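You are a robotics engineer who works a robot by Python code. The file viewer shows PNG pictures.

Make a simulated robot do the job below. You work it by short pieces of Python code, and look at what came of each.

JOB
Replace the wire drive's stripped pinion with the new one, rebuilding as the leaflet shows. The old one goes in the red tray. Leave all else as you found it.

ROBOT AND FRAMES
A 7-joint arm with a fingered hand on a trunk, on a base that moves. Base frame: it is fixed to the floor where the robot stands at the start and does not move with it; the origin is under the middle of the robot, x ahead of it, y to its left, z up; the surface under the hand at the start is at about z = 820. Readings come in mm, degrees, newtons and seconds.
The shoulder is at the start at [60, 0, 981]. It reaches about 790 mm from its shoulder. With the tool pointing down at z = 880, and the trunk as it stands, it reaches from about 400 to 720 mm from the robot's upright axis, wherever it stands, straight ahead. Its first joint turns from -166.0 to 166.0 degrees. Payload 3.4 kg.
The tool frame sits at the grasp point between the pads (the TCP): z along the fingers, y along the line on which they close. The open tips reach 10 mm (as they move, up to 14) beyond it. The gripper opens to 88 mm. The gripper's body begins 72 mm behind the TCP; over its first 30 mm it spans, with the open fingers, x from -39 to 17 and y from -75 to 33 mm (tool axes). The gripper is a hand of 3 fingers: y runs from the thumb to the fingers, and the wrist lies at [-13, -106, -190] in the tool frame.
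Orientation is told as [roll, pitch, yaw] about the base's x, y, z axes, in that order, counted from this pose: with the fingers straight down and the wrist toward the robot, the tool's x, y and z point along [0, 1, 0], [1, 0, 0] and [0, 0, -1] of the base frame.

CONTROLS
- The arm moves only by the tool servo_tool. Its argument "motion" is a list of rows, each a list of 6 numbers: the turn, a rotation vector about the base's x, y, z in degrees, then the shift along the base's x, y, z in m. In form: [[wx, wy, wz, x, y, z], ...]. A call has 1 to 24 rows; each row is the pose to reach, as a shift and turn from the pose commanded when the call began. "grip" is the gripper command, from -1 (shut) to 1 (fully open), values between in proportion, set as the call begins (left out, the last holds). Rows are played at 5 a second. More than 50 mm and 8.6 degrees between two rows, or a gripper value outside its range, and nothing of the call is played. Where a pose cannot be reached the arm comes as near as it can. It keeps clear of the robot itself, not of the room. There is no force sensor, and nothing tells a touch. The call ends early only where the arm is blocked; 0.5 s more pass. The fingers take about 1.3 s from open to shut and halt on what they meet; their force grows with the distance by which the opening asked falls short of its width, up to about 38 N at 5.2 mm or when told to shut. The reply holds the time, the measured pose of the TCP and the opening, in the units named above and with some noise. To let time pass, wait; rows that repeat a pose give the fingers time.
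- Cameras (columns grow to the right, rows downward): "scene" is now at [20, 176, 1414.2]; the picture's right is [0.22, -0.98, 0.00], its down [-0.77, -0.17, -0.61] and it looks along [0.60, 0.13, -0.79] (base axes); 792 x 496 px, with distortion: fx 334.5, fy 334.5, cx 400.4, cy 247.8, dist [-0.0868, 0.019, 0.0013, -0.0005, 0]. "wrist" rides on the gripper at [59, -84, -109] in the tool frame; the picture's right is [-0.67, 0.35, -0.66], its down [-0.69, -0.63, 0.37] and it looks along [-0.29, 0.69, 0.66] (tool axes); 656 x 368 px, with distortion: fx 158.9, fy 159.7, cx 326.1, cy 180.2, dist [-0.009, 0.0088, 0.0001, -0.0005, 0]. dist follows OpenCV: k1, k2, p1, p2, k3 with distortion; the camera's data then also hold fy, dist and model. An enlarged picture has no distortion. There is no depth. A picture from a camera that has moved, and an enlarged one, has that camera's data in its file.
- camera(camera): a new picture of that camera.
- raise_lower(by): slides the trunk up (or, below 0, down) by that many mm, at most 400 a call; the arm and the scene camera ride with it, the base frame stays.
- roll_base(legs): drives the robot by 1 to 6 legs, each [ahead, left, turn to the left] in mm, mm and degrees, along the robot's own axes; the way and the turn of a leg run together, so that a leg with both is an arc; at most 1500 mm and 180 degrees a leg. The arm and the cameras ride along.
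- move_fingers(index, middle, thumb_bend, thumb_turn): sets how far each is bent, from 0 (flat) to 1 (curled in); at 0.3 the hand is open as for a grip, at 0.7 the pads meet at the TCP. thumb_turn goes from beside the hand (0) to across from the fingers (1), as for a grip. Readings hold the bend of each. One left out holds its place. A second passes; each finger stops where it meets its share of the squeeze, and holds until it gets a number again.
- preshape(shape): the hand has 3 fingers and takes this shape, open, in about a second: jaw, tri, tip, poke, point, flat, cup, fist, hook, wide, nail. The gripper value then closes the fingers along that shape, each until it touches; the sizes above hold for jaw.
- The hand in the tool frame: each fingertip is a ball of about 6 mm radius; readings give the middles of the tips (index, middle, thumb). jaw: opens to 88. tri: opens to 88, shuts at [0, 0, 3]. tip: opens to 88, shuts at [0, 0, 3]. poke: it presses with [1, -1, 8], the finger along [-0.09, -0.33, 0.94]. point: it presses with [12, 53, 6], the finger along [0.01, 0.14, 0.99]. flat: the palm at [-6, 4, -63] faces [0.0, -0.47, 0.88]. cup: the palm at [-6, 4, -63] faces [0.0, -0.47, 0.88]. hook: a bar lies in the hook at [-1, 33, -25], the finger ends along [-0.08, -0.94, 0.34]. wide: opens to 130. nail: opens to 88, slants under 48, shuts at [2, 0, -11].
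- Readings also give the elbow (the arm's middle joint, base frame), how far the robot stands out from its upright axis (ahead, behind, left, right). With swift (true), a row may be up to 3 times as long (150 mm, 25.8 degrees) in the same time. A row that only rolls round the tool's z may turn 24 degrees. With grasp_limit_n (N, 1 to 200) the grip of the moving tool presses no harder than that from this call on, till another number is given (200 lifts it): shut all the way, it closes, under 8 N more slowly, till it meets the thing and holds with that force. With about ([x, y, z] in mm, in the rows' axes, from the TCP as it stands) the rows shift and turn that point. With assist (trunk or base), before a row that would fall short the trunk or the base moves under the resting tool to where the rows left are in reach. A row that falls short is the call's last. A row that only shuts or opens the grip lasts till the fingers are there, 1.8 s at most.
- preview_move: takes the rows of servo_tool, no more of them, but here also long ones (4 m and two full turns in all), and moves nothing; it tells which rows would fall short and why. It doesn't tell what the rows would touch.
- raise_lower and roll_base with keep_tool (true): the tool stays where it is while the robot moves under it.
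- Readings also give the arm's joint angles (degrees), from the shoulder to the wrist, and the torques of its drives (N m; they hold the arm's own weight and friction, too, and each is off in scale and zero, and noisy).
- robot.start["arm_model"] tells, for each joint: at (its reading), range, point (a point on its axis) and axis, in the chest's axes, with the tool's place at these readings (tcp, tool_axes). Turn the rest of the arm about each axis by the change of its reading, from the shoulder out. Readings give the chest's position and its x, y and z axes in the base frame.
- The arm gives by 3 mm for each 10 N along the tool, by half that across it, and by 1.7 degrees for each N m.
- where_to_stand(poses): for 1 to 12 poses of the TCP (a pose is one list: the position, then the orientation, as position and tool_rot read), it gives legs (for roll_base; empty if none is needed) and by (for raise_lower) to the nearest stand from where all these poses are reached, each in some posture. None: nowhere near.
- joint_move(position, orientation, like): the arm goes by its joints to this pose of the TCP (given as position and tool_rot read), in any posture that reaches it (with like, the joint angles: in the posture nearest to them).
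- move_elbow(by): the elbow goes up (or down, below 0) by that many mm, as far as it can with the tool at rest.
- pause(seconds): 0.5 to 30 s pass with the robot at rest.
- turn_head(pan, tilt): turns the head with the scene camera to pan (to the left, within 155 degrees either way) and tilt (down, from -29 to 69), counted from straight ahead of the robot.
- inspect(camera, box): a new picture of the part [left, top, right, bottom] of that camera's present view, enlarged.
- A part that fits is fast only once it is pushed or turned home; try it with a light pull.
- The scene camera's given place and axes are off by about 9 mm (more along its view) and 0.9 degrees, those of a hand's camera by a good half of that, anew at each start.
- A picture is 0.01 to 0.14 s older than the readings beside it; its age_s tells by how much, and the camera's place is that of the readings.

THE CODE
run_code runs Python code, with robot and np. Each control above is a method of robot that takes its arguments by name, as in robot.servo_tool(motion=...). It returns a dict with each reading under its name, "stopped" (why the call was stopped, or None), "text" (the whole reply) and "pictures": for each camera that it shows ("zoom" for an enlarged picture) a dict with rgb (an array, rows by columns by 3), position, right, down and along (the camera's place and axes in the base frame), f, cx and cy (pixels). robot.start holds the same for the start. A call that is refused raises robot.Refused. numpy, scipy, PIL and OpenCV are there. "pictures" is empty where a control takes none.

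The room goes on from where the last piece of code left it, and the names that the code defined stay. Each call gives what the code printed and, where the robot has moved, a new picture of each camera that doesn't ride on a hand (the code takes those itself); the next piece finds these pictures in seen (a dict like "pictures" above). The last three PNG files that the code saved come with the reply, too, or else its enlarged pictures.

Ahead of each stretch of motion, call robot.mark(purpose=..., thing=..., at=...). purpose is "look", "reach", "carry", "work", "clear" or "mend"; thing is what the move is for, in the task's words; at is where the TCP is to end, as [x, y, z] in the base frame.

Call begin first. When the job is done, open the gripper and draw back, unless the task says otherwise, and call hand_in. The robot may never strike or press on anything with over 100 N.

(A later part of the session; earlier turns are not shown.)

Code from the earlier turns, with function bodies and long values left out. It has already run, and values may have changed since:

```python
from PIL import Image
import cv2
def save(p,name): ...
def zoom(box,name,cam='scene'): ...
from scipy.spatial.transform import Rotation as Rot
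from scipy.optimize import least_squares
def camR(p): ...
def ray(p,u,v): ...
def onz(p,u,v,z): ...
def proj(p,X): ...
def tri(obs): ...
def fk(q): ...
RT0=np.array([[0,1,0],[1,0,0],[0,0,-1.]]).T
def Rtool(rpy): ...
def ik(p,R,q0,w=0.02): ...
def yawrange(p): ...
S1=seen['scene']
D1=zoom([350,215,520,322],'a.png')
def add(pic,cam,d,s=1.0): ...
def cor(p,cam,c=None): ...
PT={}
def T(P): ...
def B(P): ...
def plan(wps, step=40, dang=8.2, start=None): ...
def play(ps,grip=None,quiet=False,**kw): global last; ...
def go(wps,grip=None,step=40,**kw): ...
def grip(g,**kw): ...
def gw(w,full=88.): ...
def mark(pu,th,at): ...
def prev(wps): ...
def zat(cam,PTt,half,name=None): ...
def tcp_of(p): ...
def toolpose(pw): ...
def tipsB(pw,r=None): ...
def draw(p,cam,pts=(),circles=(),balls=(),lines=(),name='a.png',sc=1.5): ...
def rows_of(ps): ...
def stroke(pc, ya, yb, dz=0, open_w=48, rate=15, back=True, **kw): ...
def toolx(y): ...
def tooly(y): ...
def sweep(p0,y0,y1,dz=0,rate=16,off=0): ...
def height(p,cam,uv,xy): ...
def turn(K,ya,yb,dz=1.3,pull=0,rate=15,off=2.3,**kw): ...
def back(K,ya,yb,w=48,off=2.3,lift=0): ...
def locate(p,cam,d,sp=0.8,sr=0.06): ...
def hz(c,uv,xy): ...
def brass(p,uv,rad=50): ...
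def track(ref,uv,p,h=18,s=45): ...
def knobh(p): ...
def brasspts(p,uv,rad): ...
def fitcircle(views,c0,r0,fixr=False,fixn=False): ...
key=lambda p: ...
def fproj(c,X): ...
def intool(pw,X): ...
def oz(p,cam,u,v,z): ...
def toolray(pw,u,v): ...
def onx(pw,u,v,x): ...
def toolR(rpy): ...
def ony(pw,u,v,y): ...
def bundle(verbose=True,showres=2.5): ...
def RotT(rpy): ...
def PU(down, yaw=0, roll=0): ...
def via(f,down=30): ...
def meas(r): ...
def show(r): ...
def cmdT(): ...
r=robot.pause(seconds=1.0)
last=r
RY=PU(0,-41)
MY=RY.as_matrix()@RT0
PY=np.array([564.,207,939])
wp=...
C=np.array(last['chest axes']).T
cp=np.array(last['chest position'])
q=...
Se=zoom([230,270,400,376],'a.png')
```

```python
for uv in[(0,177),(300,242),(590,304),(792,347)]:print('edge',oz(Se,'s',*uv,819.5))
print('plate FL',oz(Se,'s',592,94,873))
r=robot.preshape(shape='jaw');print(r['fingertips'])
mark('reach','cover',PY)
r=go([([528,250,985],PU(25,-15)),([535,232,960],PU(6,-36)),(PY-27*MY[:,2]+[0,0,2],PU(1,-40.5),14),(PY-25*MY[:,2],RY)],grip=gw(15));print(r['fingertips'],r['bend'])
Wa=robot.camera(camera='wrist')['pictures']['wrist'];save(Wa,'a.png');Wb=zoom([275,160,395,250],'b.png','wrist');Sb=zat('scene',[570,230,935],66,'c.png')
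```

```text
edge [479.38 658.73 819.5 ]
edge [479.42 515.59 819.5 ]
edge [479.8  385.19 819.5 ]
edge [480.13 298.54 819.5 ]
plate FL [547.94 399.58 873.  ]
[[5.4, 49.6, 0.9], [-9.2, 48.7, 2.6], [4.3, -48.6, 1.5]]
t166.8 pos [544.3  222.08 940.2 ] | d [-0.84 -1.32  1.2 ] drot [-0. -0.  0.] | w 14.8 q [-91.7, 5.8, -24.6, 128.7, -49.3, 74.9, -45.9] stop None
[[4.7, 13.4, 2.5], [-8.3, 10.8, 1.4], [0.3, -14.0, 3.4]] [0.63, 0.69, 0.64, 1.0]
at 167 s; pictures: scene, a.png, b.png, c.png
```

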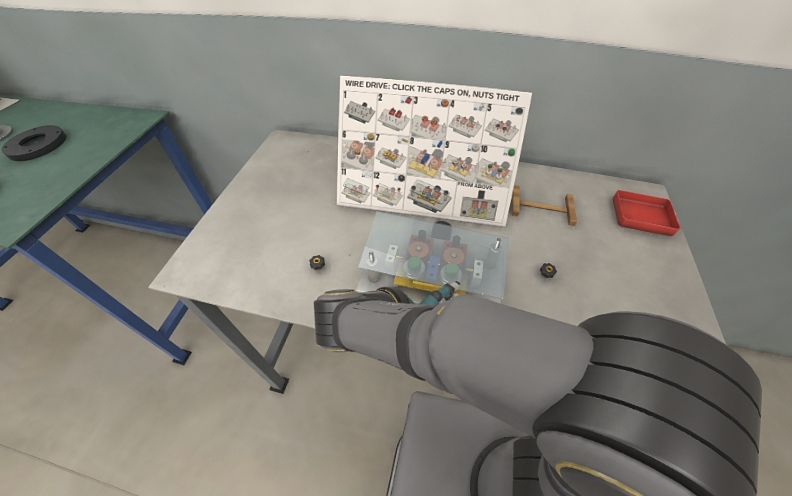

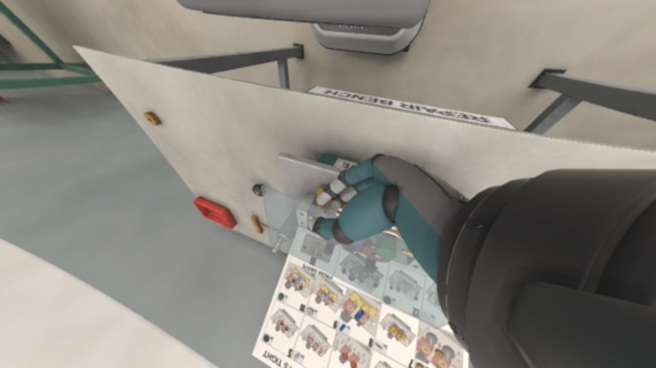

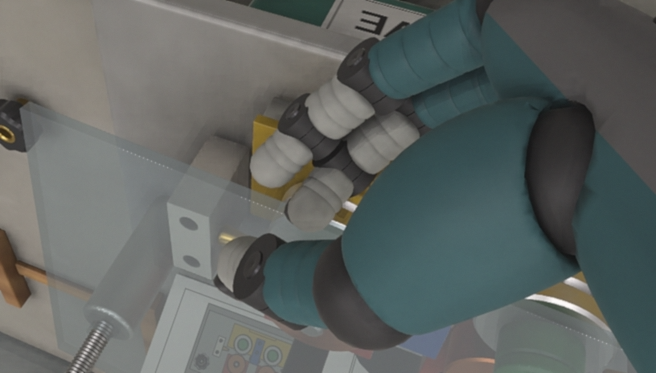

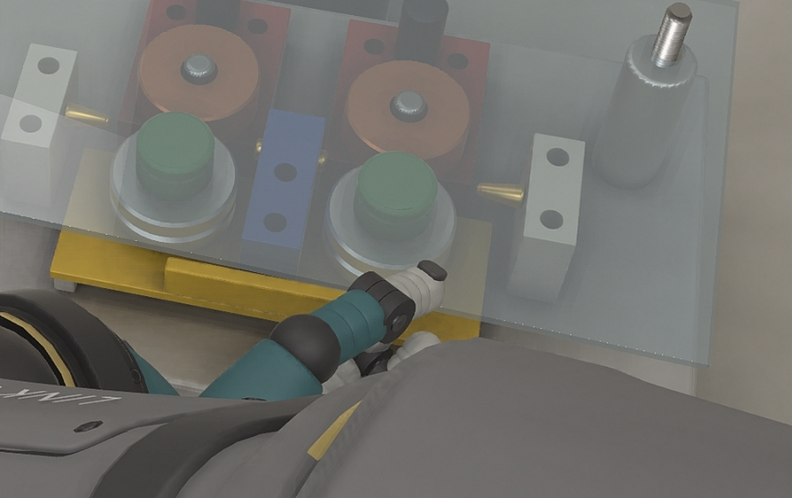

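```python
PY=np.array([565.7,208,937.8])
r=go([(PY-20*MY[:,2]+[0,0,-0.8],RY),(PY-4*MY[:,2],RY,8),(PY,RY,3)]);print(r['fingertips'])
Wb=zoom([275,160,395,250],'a.png','wrist');S_a=zoom([355,212,520,315],'tmp.jpg')
r=grip(-1)
Wb2=zoom([275,160,395,250],'b.png','wrist');S_b=zoom([355,212,520,315],'c.png')
```

```text
STOPPED clock: 169.3
position: [571.5, 125.7, 938.4]
tool_rot: [31.6, 89.5, 162.1]
width: 13.9
shape: jaw
bend: [0.63, 0.59, 0.64, 1.0]
fingertips: [[4.7, 13.4, 2.5], [-9.9, 16.7, 4.5], [0.3, -14.0, 3.4]]
joint angles: [-90.8, 4.3, -24.1, 130.4, -50.0, 74.1, -46.3]
joint torques: [1.61, -4.23, -1.83, -3.45, -0.99, -0.57, -0.06]
elbow: [326.4, 71.0, 1237.6]
joints allow a turn about the tool's z of: [40.0, -150.0]
trunk travel left (down, up): [-454.0, 136.0]
robot x, y, heading: [242.3, 34.1, -9.3]
stands out: [330.0, 280.0, 331.0, 267.0]
chest position: [239.5, 34.5, 980.4]
chest axes: [[0.9873, -0.1591, 0.0026], [0.1591, 0.9873, -0.001], [-0.0024, 0.0014, 1.0]]
head pan, tilt: [12.5, 52.4]
stopped in row 6: the arm was blocked; the commanded pose is now the measured one
Traceback (most recent call last):
  File "code67", line 3, in <module>
    r=go([(PY-20*MY[:,2]+[0,0,-0.8],RY),(PY-4*MY[:,2],RY,8),(PY,RY,3)]);print(r['fingertips'])
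  File "code12", line 36, in go
    def go(wps,grip=None,step=40,**kw): return play(plan(wps,step),grip,**kw)
                                               ~~~~^^^^^^^^^^^^^^^^^^^^^^^^^^
  File "code12", line 32, in play
    print('STOPPED',r['text']);CMD['p']=np.array(r['position']);CMD['R']=Rot.from_euler('xyz',r['tool_rot'],degrees=True);raise RuntimeError('stopped')
                                                                                                                          ^^^^^^^^^^^^^^^^^^^^^^^^^^^^^
RuntimeError: stopped
at 169 s; pictures: scene
```

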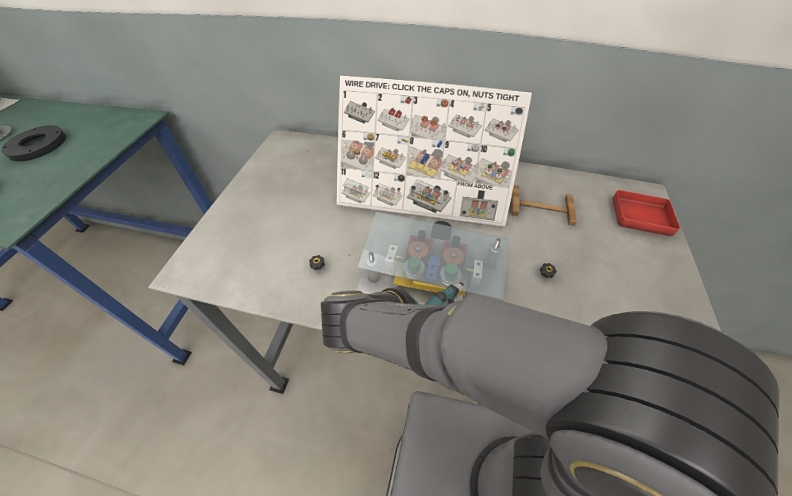

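```python
print(cmdT()[0],np.degrees((cmdT()[1]*RY.inv()).as_rotvec()))
Wb=zoom([275,140,415,240],'a.png','wrist');S_a=zoom([355,212,520,315],'b.png');Wc=zoom([310,130,420,192],'c.png','wrist')
print(proj(cor(S_a,'s'),[PT[n] for n in('covBL','covBR','covFL','covFR','wh1','wl1','yelFR','yelFL')]))
```

```text
[544.05 215.46 938.4 ] [0.08 0.49 0.7 ]
[[ 97.72  29.32]
 [729.35 134.06]
 [ 11.44 268.14]
 [719.69 402.54]
 [583.22 300.55]
 [165.89 224.53]
 [526.59 409.71]
 [180.63 342.59]]
at 170 s; pictures: a.png, b.png, c.png
```

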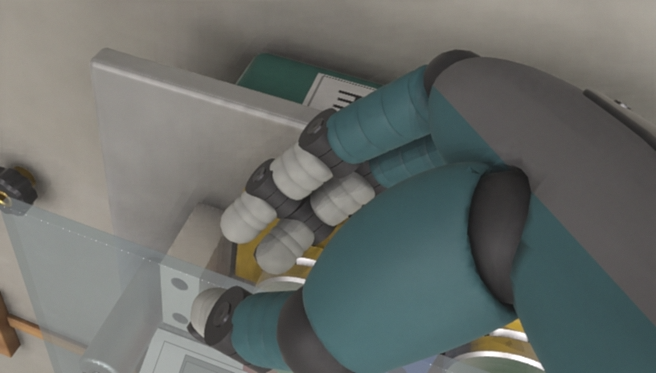

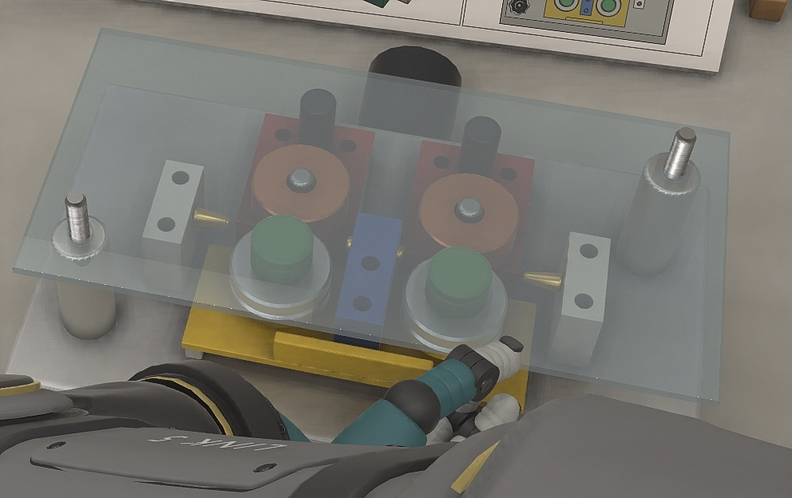

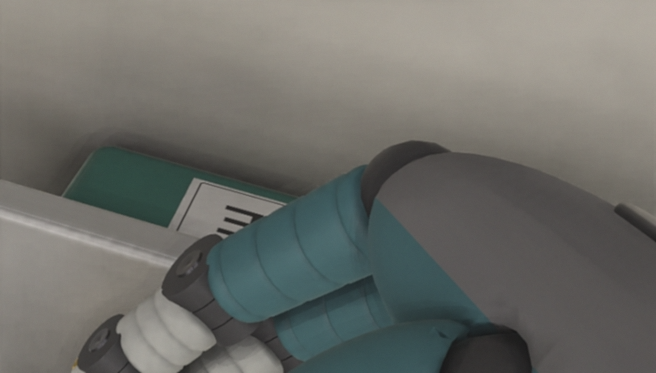

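```python
RY12=PU(12,-41)
P1=np.array([565.5,205,940.3])
zt=MY[:,2]
mark('mend','cover',P1)
r=go([(P1-22*zt+[0,0,-0.6],RY12),(P1-10*zt+[0,0,-0.4],RY12,6)]);print(r['fingertips'],r['joint torques'])
Wb=zoom([275,140,415,240],'a.png','wrist');Sb=zat('scene',[570,230,935],66,'b.png')
```

```text
t172.0 pos [557.6  211.27 939.4 ] | d [-0.36 -0.29 -0.5 ] drot [-0.09  0.21  0.42] | w 15.3 q [-86.6, -2.2, -26.8, 128.9, -44.4, 69.4, -57.1] stop None
[[4.7, 13.4, 2.5], [-8.5, 13.7, 2.0], [0.3, -14.0, 3.4]] [0.36, -4.57, 0.05, -4.12, -0.43, 0.19, 0.08]
at 172 s; pictures: scene, a.png, b.png
```

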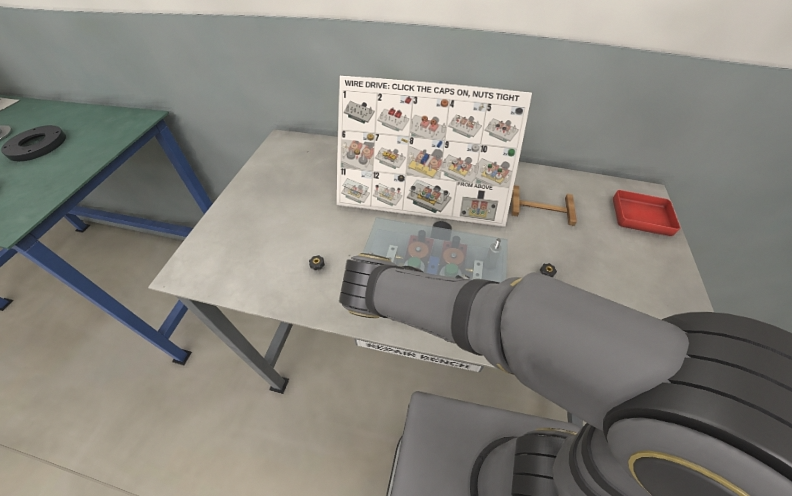

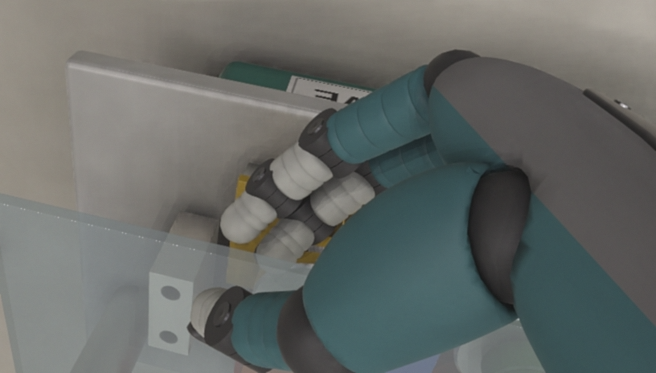

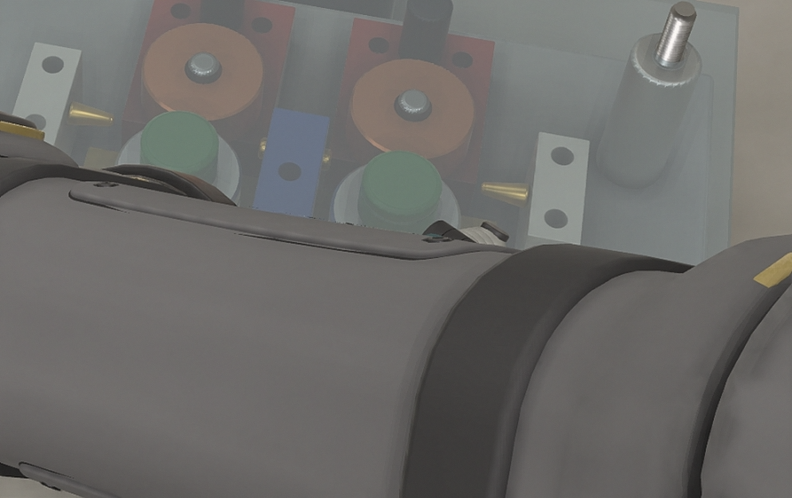

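```python
r=go([(P1+[0.5,0,0.5],RY12,4)]);print(r['fingertips'],r['joint torques'])
assert np.linalg.norm(meas(r)[0]-cmdT()[0])<3
mark('reach','cover',P1+[0,0,5])
r=go([(P1+[0.5,0.5,3.5],PU(6,-41)),(P1+[0.5,1,5.5],RY)]);print(r['fingertips'],r['joint torques'])
Wb=zoom([275,140,415,240],'a.png','wrist');S_a=zoom([355,212,520,315],'b.png')
```

```text
t173.0 pos [565.73 206.1  941.1 ] | d [-0.27  1.1   0.3 ] drot [-0.09  0.21  0.42] | w 15.3 q [-85.6, -2.6, -27.6, 129.0, -45.3, 68.6, -58.3] stop None
[[4.7, 13.4, 2.5], [-8.5, 13.7, 2.0], [0.3, -14.0, 3.4]] [0.43, -3.46, 0.03, -4.14, -0.43, 0.17, 0.09]
t173.8 pos [565.24 204.1  945.4 ] | d [-0.76 -1.9  -0.4 ] drot [0.06 0.4  0.4 ] | w 15.4 q [-87.1, 3.3, -25.0, 130.0, -52.6, 72.9, -48.8] stop None
[[4.3, 14.3, 3.3], [-8.5, 13.7, 2.0], [0.3, -14.0, 3.4]] [-0.25, -4.65, 0.04, -4.43, -0.49, 0.49, 0.06]
at 174 s; pictures: scene, a.png, b.png
```

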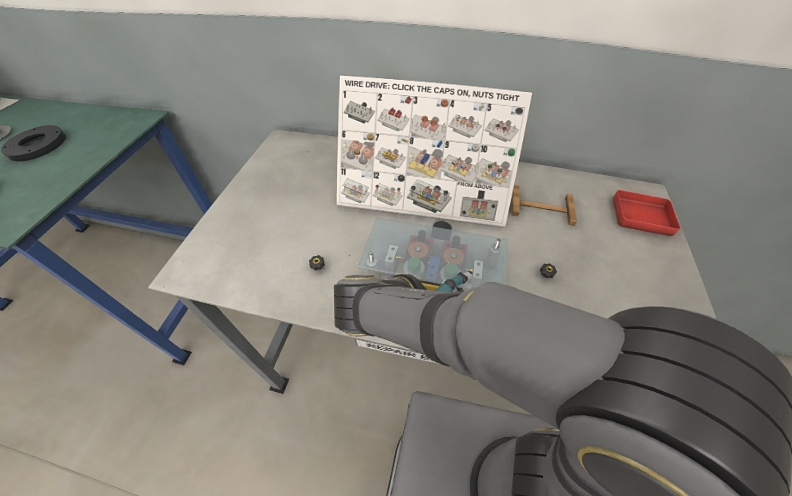

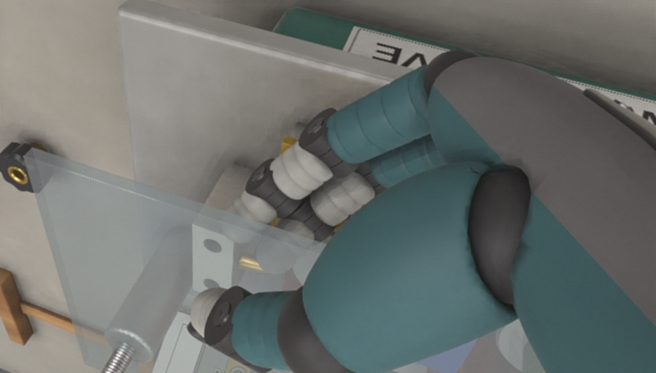

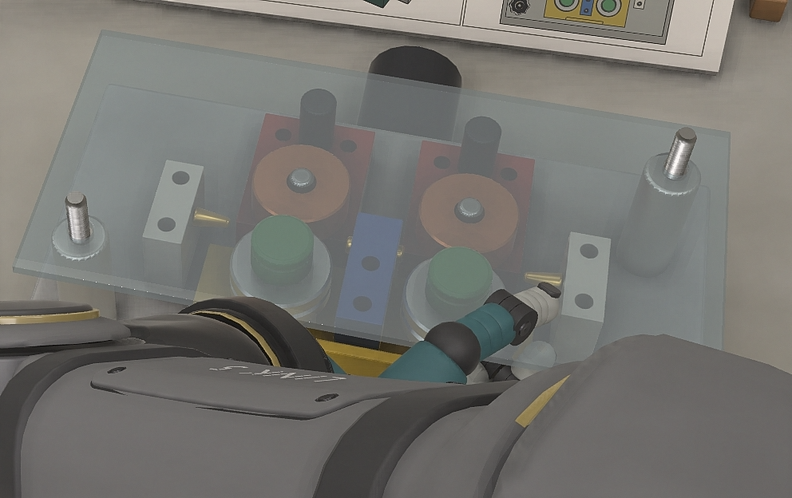

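```python
r=grip(-1)
Wb=zoom([225,140,415,280],'a.png','wrist');S_b=zoom([355,212,520,315],'b.png');Wc=robot.camera(camera='wrist')['pictures']['wrist'];save(Wc,'c.png')
```

```text
t175.0 pos [565.35 204.01 945.4 ] | d [-0.65 -1.99 -0.4 ] drot [0.07 0.39 0.3 ] | w 0.0 q [-87.1, 3.3, -25.0, 130.0, -52.6, 72.9, -48.8] stop None
 tips [[4.3, 4.0, 2.7], [-8.9, 6.4, 2.6], [-0.4, -5.2, 1.3]] bend [0.7, 0.7, 0.7, 1.0]
at 175 s; pictures: scene, a.png, b.png, c.png
```

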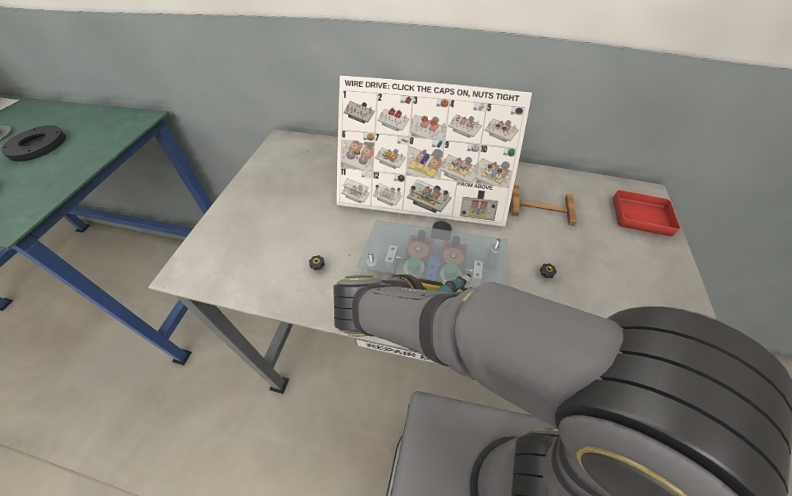

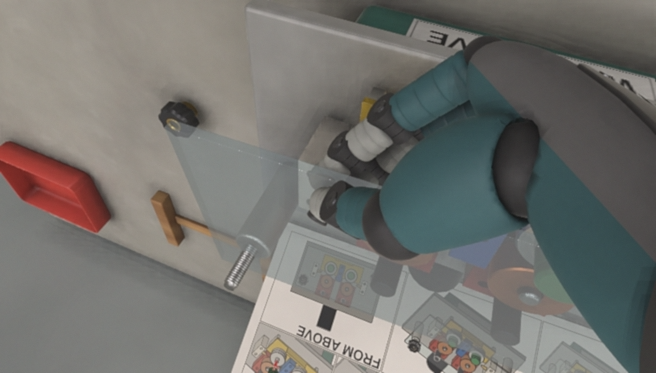

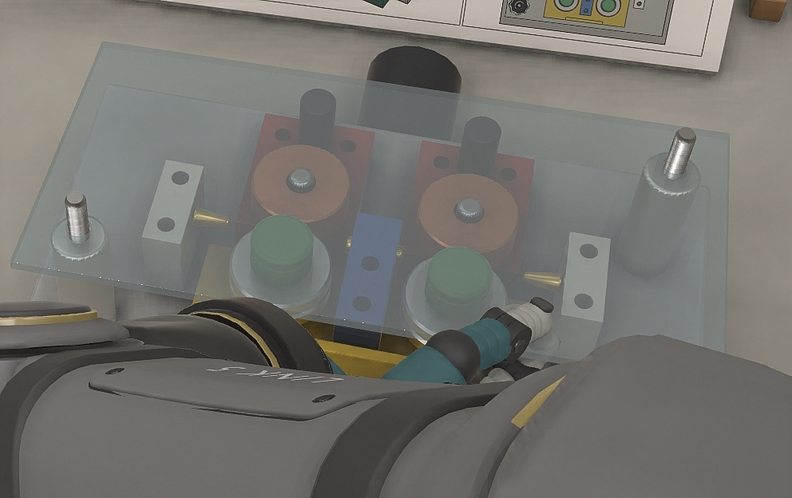

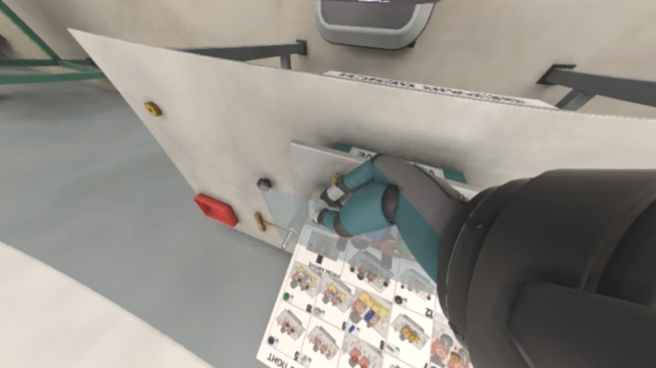

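```python
COV=dict(FL=(-61.5,128.1,0),FR=(-61.5,-128.1,0),BL=(61.5,128.1,0),BR=(61.5,-128.1,0),hL=(-39.8,108,0),hR=(39.8,-108,0))
def covfit(obs,c0,prior=None):
    def res(x):
        R=Rot.from_rotvec(np.radians(x[3:]));o=[]
        for c,n,uv in obs: o.append(fproj(c,B(x[:3]+R.apply(COV[n] if isinstance(n,str) else n)))[0]-uv)
        o.append((x-np.r_[c0,0,0,0])*0.01)
        if prior is not None: # pinch height: mid-plane passes through point
            n=R.apply([0,0,1]);o.append([(np.dot(prior-x[:3],n)+2)*2])
        return np.concatenate(o)
    s=least_squares(res,np.r_[c0,0,0,0]);x=s.x;R=Rot.from_rotvec(np.radians(x[3:]))
    print('cover',x,'res',s.fun[:2*len(obs)]);print('  holes',x[:3]+R.apply(COV['hL']),x[:3]+R.apply(COV['hR']));return x
def pinchpt(r):
    p,R=meas(r);t=np.array(r['fingertips']);return p+R.as_matrix()@RT0@((t[0]*.62+t[1]*.38+t[2])/2)
c=cor(S_b,'s');x=covfit([(c,'BL',(102,41)),(c,'BR',(729,134)),(c,'FL',(11,264))],[617,264,940],pinchpt(last))
mark('carry','cover',cmdT()[0]+[0,0,9])
r=go([(cmdT()[0]+[0,0,9],RY,3)]);print(r['fingertips'])
Wb=zoom([225,140,415,280],'a.png','wrist');S_b=zoom([355,208,520,311],'b.png')
```

```text
cover [617.29 263.58 941.47  -1.34   4.8    0.11] res [-1.42  0.76  1.53 -0.24 -0.19 -0.89]
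  holes [577.32 371.51 942.29] [657.27 155.65 940.64]
t176.1 pos [566.22 205.57 953.5 ] | d [ 0.22 -0.43 -1.3 ] drot [0.06 0.5  0.3 ] | w 0.0 q [-87.0, 2.1, -24.8, 129.2, -52.5, 74.2, -50.1] stop None
[[4.3, 4.0, 2.7], [-9.0, 6.0, 3.6], [-1.5, -5.7, 2.2]]
at 176 s; pictures: scene, a.png, b.png
```

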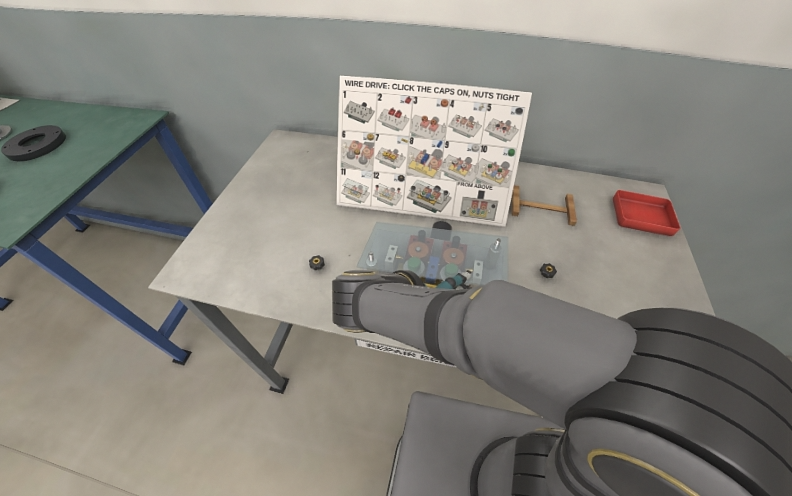

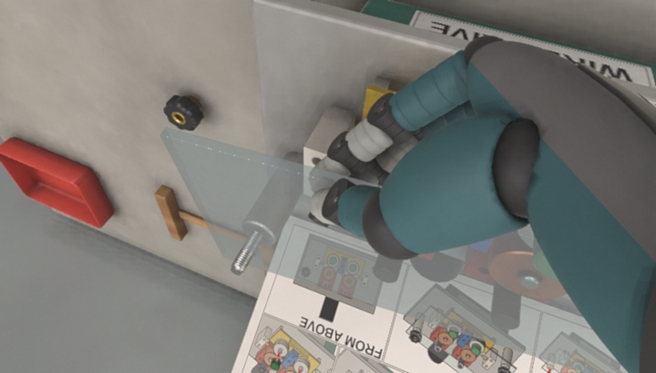

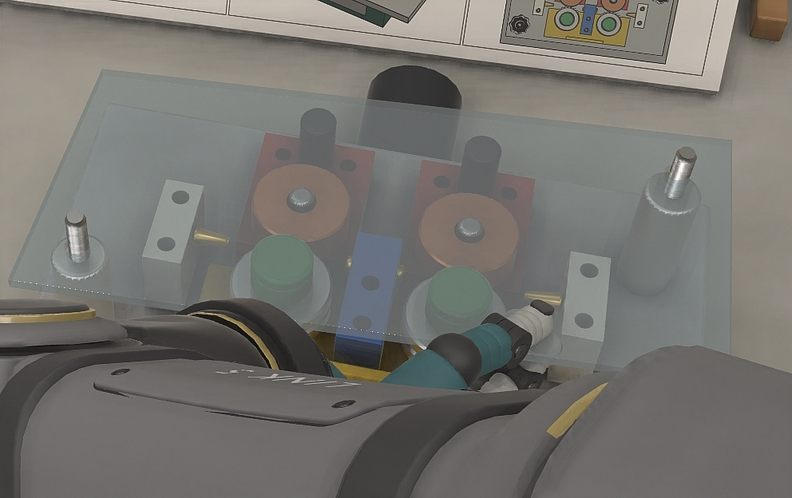

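```python
c=cor(S_b,'s');x=covfit([(c,'BL',(103,69)),(c,'BR',(732,141)),(c,'FL',(9,284)),(cor(Wb,'w'),'FR',(161,130))],[617,264,945],pinchpt(last))
```

```text
cover [618.14 265.61 943.4   -4.96   6.35  -0.8 ] res [-0.58  0.79  1.12 -0.8  -1.91 -1.26 -1.63  0.39]
  holes [579.57 373.94 938.37] [656.71 157.28 948.43]
at 176 s; pictures: none, as the robot has not moved
```

```python
RC=Rot.from_rotvec([5.5,-6.5,0],degrees=True)*RY
r=go([(cmdT()[0]+[0,0,-0.5],Rot.from_rotvec([2.7,-3.2,0],degrees=True)*RY),(cmdT()[0]+[0,0,-1],RC)]);print(r['fingertips'])
Wb=zoom([225,140,415,280],'a.png','wrist');S_b=zoom([352,205,522,311],'b.png')
```

```text
t177.1 pos [566.28 205.18 953.4 ] | d [ 0.28 -0.82 -0.4 ] drot [0.14 0.41 0.33] | w 0.0 q [-87.6, -0.5, -23.9, 132.9, -57.8, 72.2, -39.8] stop None
[[5.0, 3.2, 2.7], [-9.4, 6.8, 3.4], [-2.2, -4.6, 1.8]]
at 177 s; pictures: scene, a.png, b.png
```

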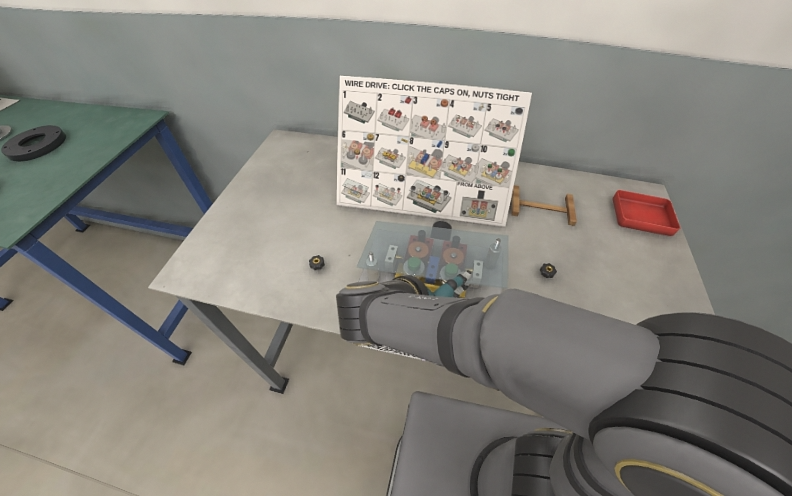

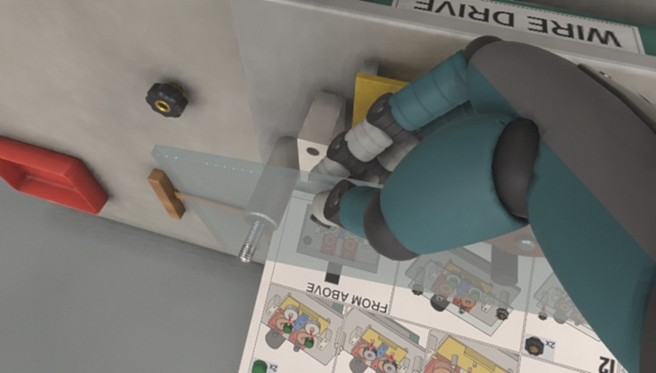

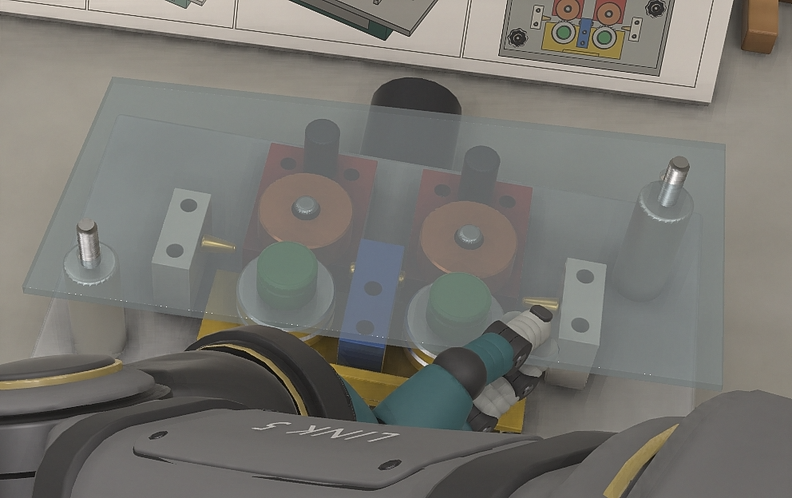

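```python
c=cor(S_b,'s');x=covfit([(c,'BL',(113,76)),(c,'BR',(725,144)),(c,'FL',(22,290)),(c,'FR',(722,385)),(cor(Wb,'w'),'FR',(154,146))],[617,264,945],pinchpt(last))
def crop(p,cam,P,name,half=45,sc=8):
    u,v=fproj(cor(p,cam),B(np.array(P,float)))[0];im=cv2.getRectSubPix(p['rgb'],(2*half,2*half),(float(u),float(v)));im=cv2.resize(im,None,fx=sc,fy=sc,interpolation=cv2.INTER_CUBIC)
    if name:Image.fromarray(im).save(name)
    return im
Sl=zat('scene',[577.5,372.4,945],66);Sr=zat('scene',[657,156.4,948],66)
Image.fromarray(np.hstack([crop(Sl,'s',[577.5,372.4,945],None,45,6),crop(Sr,'s',[657,156.4,948],None,45,6)])).save('a.png')
Wr_=zat('wrist',[657,156.4,948],55,'b.png')
```

```text
cover [619.59 265.35 943.69  -4.31   4.75  -0.14] res [-1.82 -0.45 -0.69 -0.07  0.74 -1.37 -0.9   2.58 -3.24  4.46]
  holes [579.86 373.26 938.86] [659.32 157.43 948.51]
at 177 s; pictures: a.png, b.png
```

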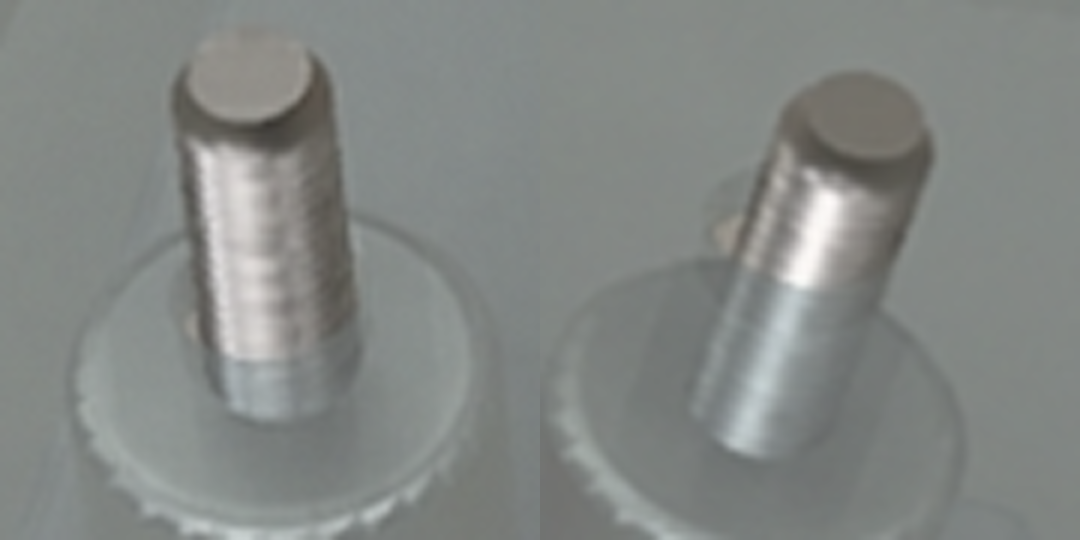

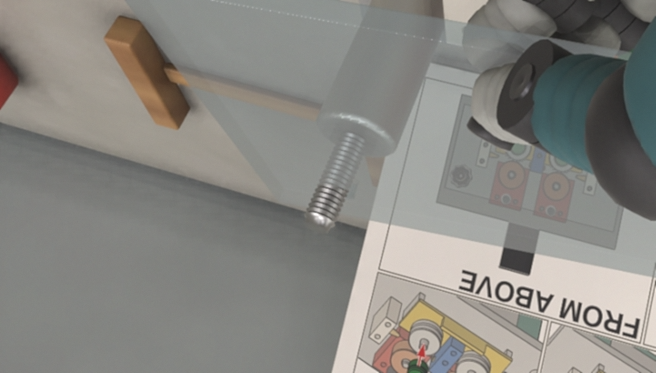

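```python
r=go([(cmdT()[0]+[-2.3,-1.8,0],RC,1.5)]);print(r['fingertips'],r['joint torques'])
def studs(name='a.png',zl=945,zr=948):
    Sl=zat('scene',[577.5,372.4,zl],66);Sr=zat('scene',[657,156.4,zr],66)
    Image.fromarray(np.hstack([crop(Sl,'s',[577.5,372.4,zl],None,45,6),crop(Sr,'s',[657,156.4,zr],None,45,6)])).save(name)
studs();S_b=zoom([352,205,522,311],'b.png')
```

```text
t177.9 pos [567.31 203.82 954.  ] | d [ 3.61 -0.38  0.2 ] drot [0.15 0.29 0.32] | w 0.0 q [-87.6, -1.0, -23.8, 133.3, -57.9, 72.5, -39.5] stop None
[[5.0, 3.2, 2.7], [-9.4, 6.8, 3.4], [-2.2, -4.6, 1.8]] [-0.06, -4.68, 0.29, -4.27, -0.53, 0.69, 0.07]
at 178 s; pictures: scene, a.png, b.png
```

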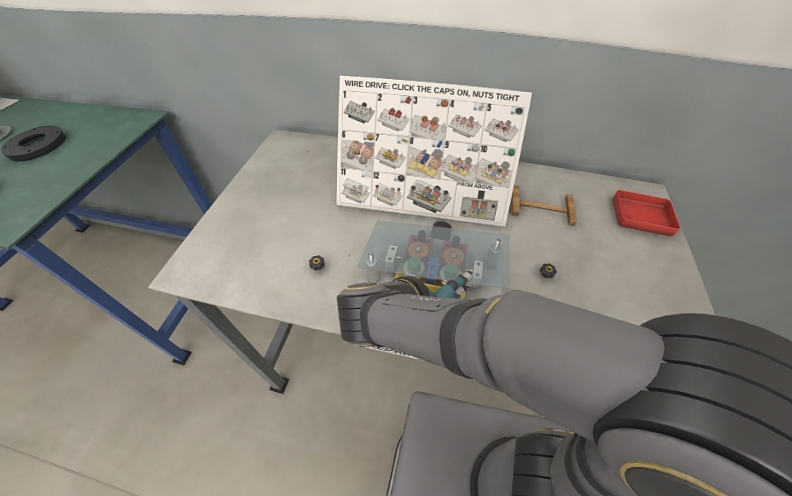

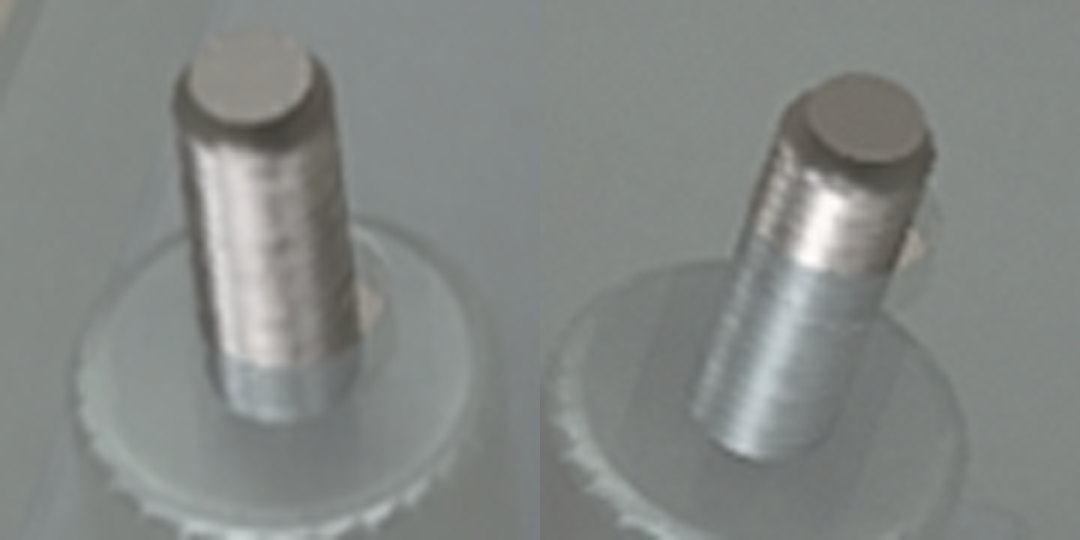

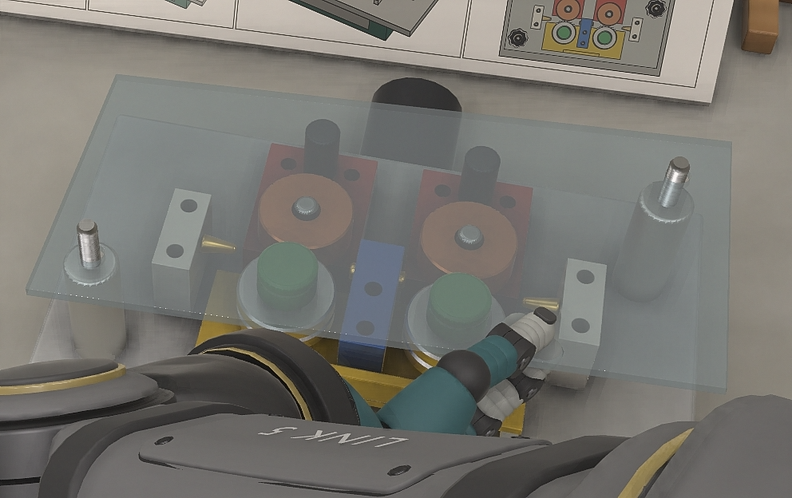

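```python
ax=-MY[:,2]*-1
RC2=Rot.from_rotvec(np.radians(8)*MY[:,2])*RC
r=go([(cmdT()[0]+[0,0.2,0],Rot.from_rotvec(np.radians(4)*MY[:,2])*RC),(cmdT()[0]+[0,0.4,-0.5],RC2)]);print(r['fingertips'],r['joint torques'])
studs();S_b=zoom([352,205,522,311],'b.png')
```

```text
t178.7 pos [565.21 204.9  952.8 ] | d [ 1.51  0.3  -0.5 ] drot [-0.09  0.28  0.41] | w 0.0 q [-87.8, -3.6, -22.7, 136.5, -62.3, 71.0, -30.4] stop None
[[5.0, 3.2, 2.7], [-10.0, 8.7, 4.3], [-1.7, -4.7, 1.2]] [-0.04, -4.49, 0.37, -4.42, -0.74, 0.53, 0.17]
at 179 s; pictures: scene, a.png, b.png
```

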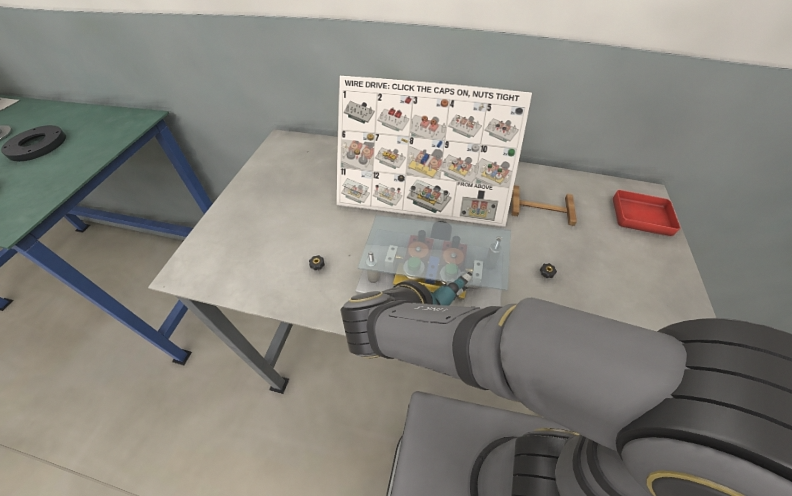

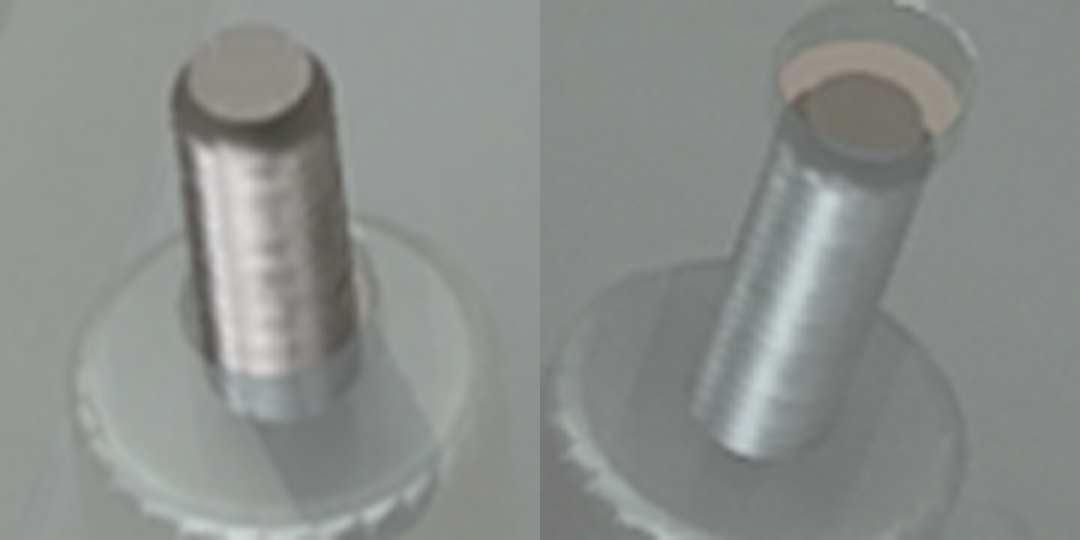

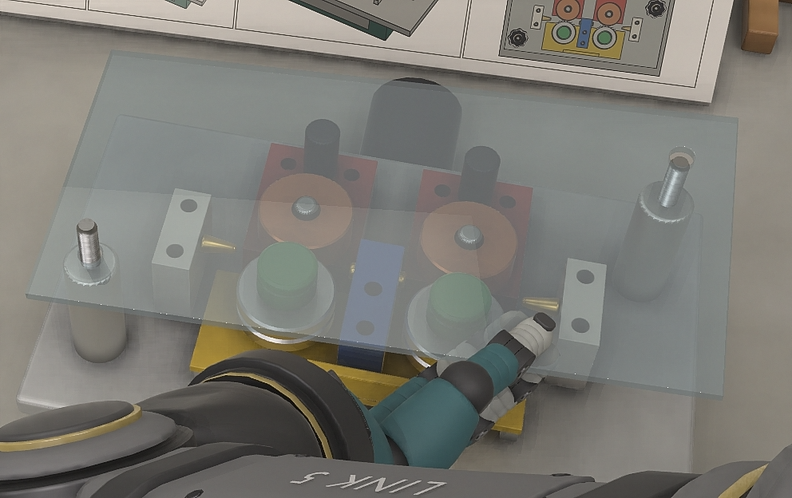

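```python
c=cor(S_b,'s');Wb=zoom([225,140,415,280],'a.png','wrist')
x=covfit([(c,'BL',(111,51)),(c,'BR',(738,118)),(c,'FL',(26,295)),(c,'FR',(723,395)),(c,'hR',(682.5,159))],[617,264,945],pinchpt(last))
Rh=meas(last)[1].as_matrix()@RT0;n=Rot.from_rotvec(x[3:],degrees=True).apply([0,0,1]);print('normal in tool',Rh.T@n,'COM in tool',Rh.T@(x[:3]-meas(last)[0]))
```

```text
cover [617.41 264.61 952.25  -5.28  -3.74  -0.58] res [ 0.05  0.74  0.79  0.93 -0.8  -0.57  0.54  0.68 -0.66 -2.03]
  holes [579.11 372.43 939.74] [655.7  156.79 964.76]
normal in tool [-0.3  -0.95 -0.09] COM in tool [-76.01  22.61   0.41]
at 179 s; pictures: a.png
```

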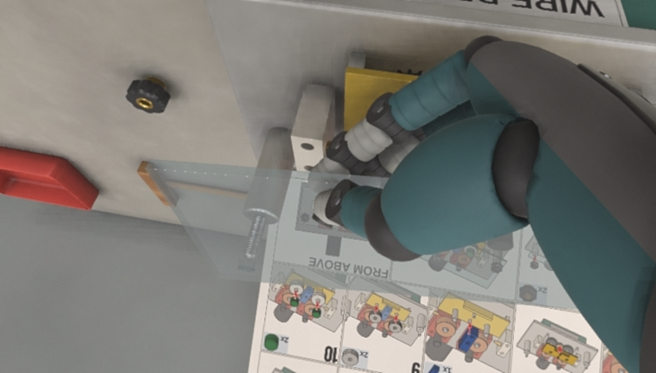

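```python
xa=MY[:,0]
RC3=Rot.from_rotvec(np.radians(-7)*xa)*RC2
r=go([(cmdT()[0]+[0,0,1],Rot.from_rotvec(np.radians(-2.5)*xa)*RC2),(cmdT()[0]+[0,0,2],Rot.from_rotvec(np.radians(-5)*xa)*RC2),(cmdT()[0]+[0,0,3],RC3)]);print(r['fingertips'],r['joint torques'])
studs(zl=950,zr=952);S_b=zoom([352,202,522,308],'b.png')
```

```text
t179.7 pos [563.42 204.71 955.9 ] | d [-0.28  0.11 -0.4 ] drot [-0.16 -0.03  0.29] | w 0.0 q [-86.9, -8.2, -23.7, 135.3, -58.0, 69.1, -35.9] stop None
[[5.0, 3.2, 2.7], [-9.5, 7.9, 4.3], [-1.7, -4.7, 1.2]] [0.64, -3.59, 0.13, -4.78, -0.52, 0.32, 0.11]
at 180 s; pictures: scene, a.png, b.png
```

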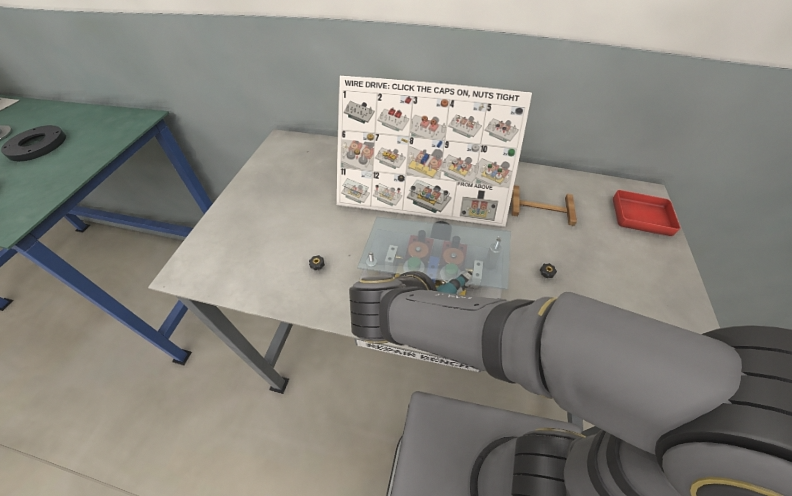

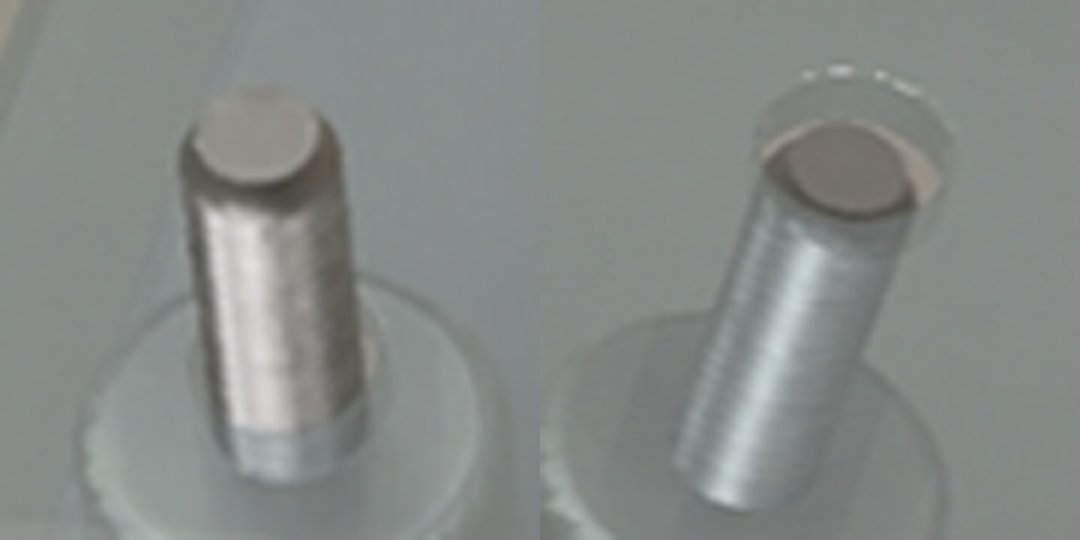

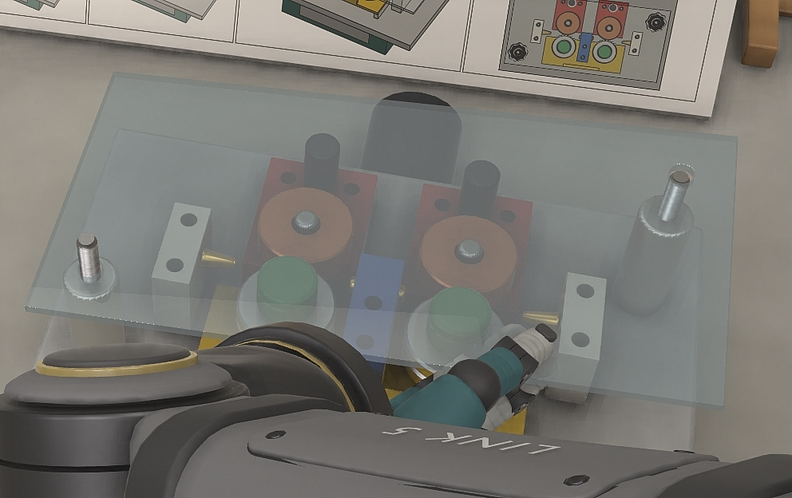

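```python
def inhand(x,r=None):
    r=r or last;Rh=meas(r)[1].as_matrix()@RT0;n=Rh.T@Rot.from_rotvec(x[3:],degrees=True).apply([0,0,1]);print('  slope x,z in hand',np.degrees(np.arctan2(n[[0,2]],-n[1])),'COM',Rh.T@(x[:3]-meas(r)[0]))
c=cor(S_b,'s')
x=covfit([(c,'BL',(114,72)),(c,'BR',(738,137)),(c,'FL',(24,308)),(c,'FR',(724,406)),(c,'hR',(682.5,176))],[617,264,945],pinchpt(last));inhand(x)
RC4=Rot.from_rotvec(np.radians(-8)*xa)*RC3
r=go([(cmdT()[0]+[0.3,0,0.5],Rot.from_rotvec(np.radians(-3)*xa)*RC3),(cmdT()[0]+[0.6,0,1],Rot.from_rotvec(np.radians(-6)*xa)*RC3),(cmdT()[0]+[1,0,1.5],RC4)]);print(r['fingertips'],r['joint torques'])
studs(zl=950,zr=952);S_b=zoom([352,202,522,308],'b.png')
```

```text
cover [616.59 264.56 952.19  -6.02  -1.19  -1.03] res [-0.59  1.07  1.04  0.59 -0.32 -0.93  0.22  0.73 -0.47 -1.69]
  holes [578.85 372.61 940.02] [654.32 156.5  964.36]
  slope x,z in hand [-20.15 -11.07] COM [-75.82  25.91   1.23]
t180.9 pos [565.52 204.85 956.9 ] | d [ 0.82  0.25 -0.9 ] drot [-0.32  0.27  0.21] | w 0.0 q [-85.8, -12.5, -25.9, 133.7, -52.3, 66.6, -43.3] stop None
[[5.0, 3.2, 2.7], [-9.5, 7.9, 4.3], [-1.8, -4.1, 1.5]] [0.21, -2.59, 0.55, -5.4, -0.61, 0.19, 0.12]
at 181 s; pictures: scene, a.png, b.png
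```

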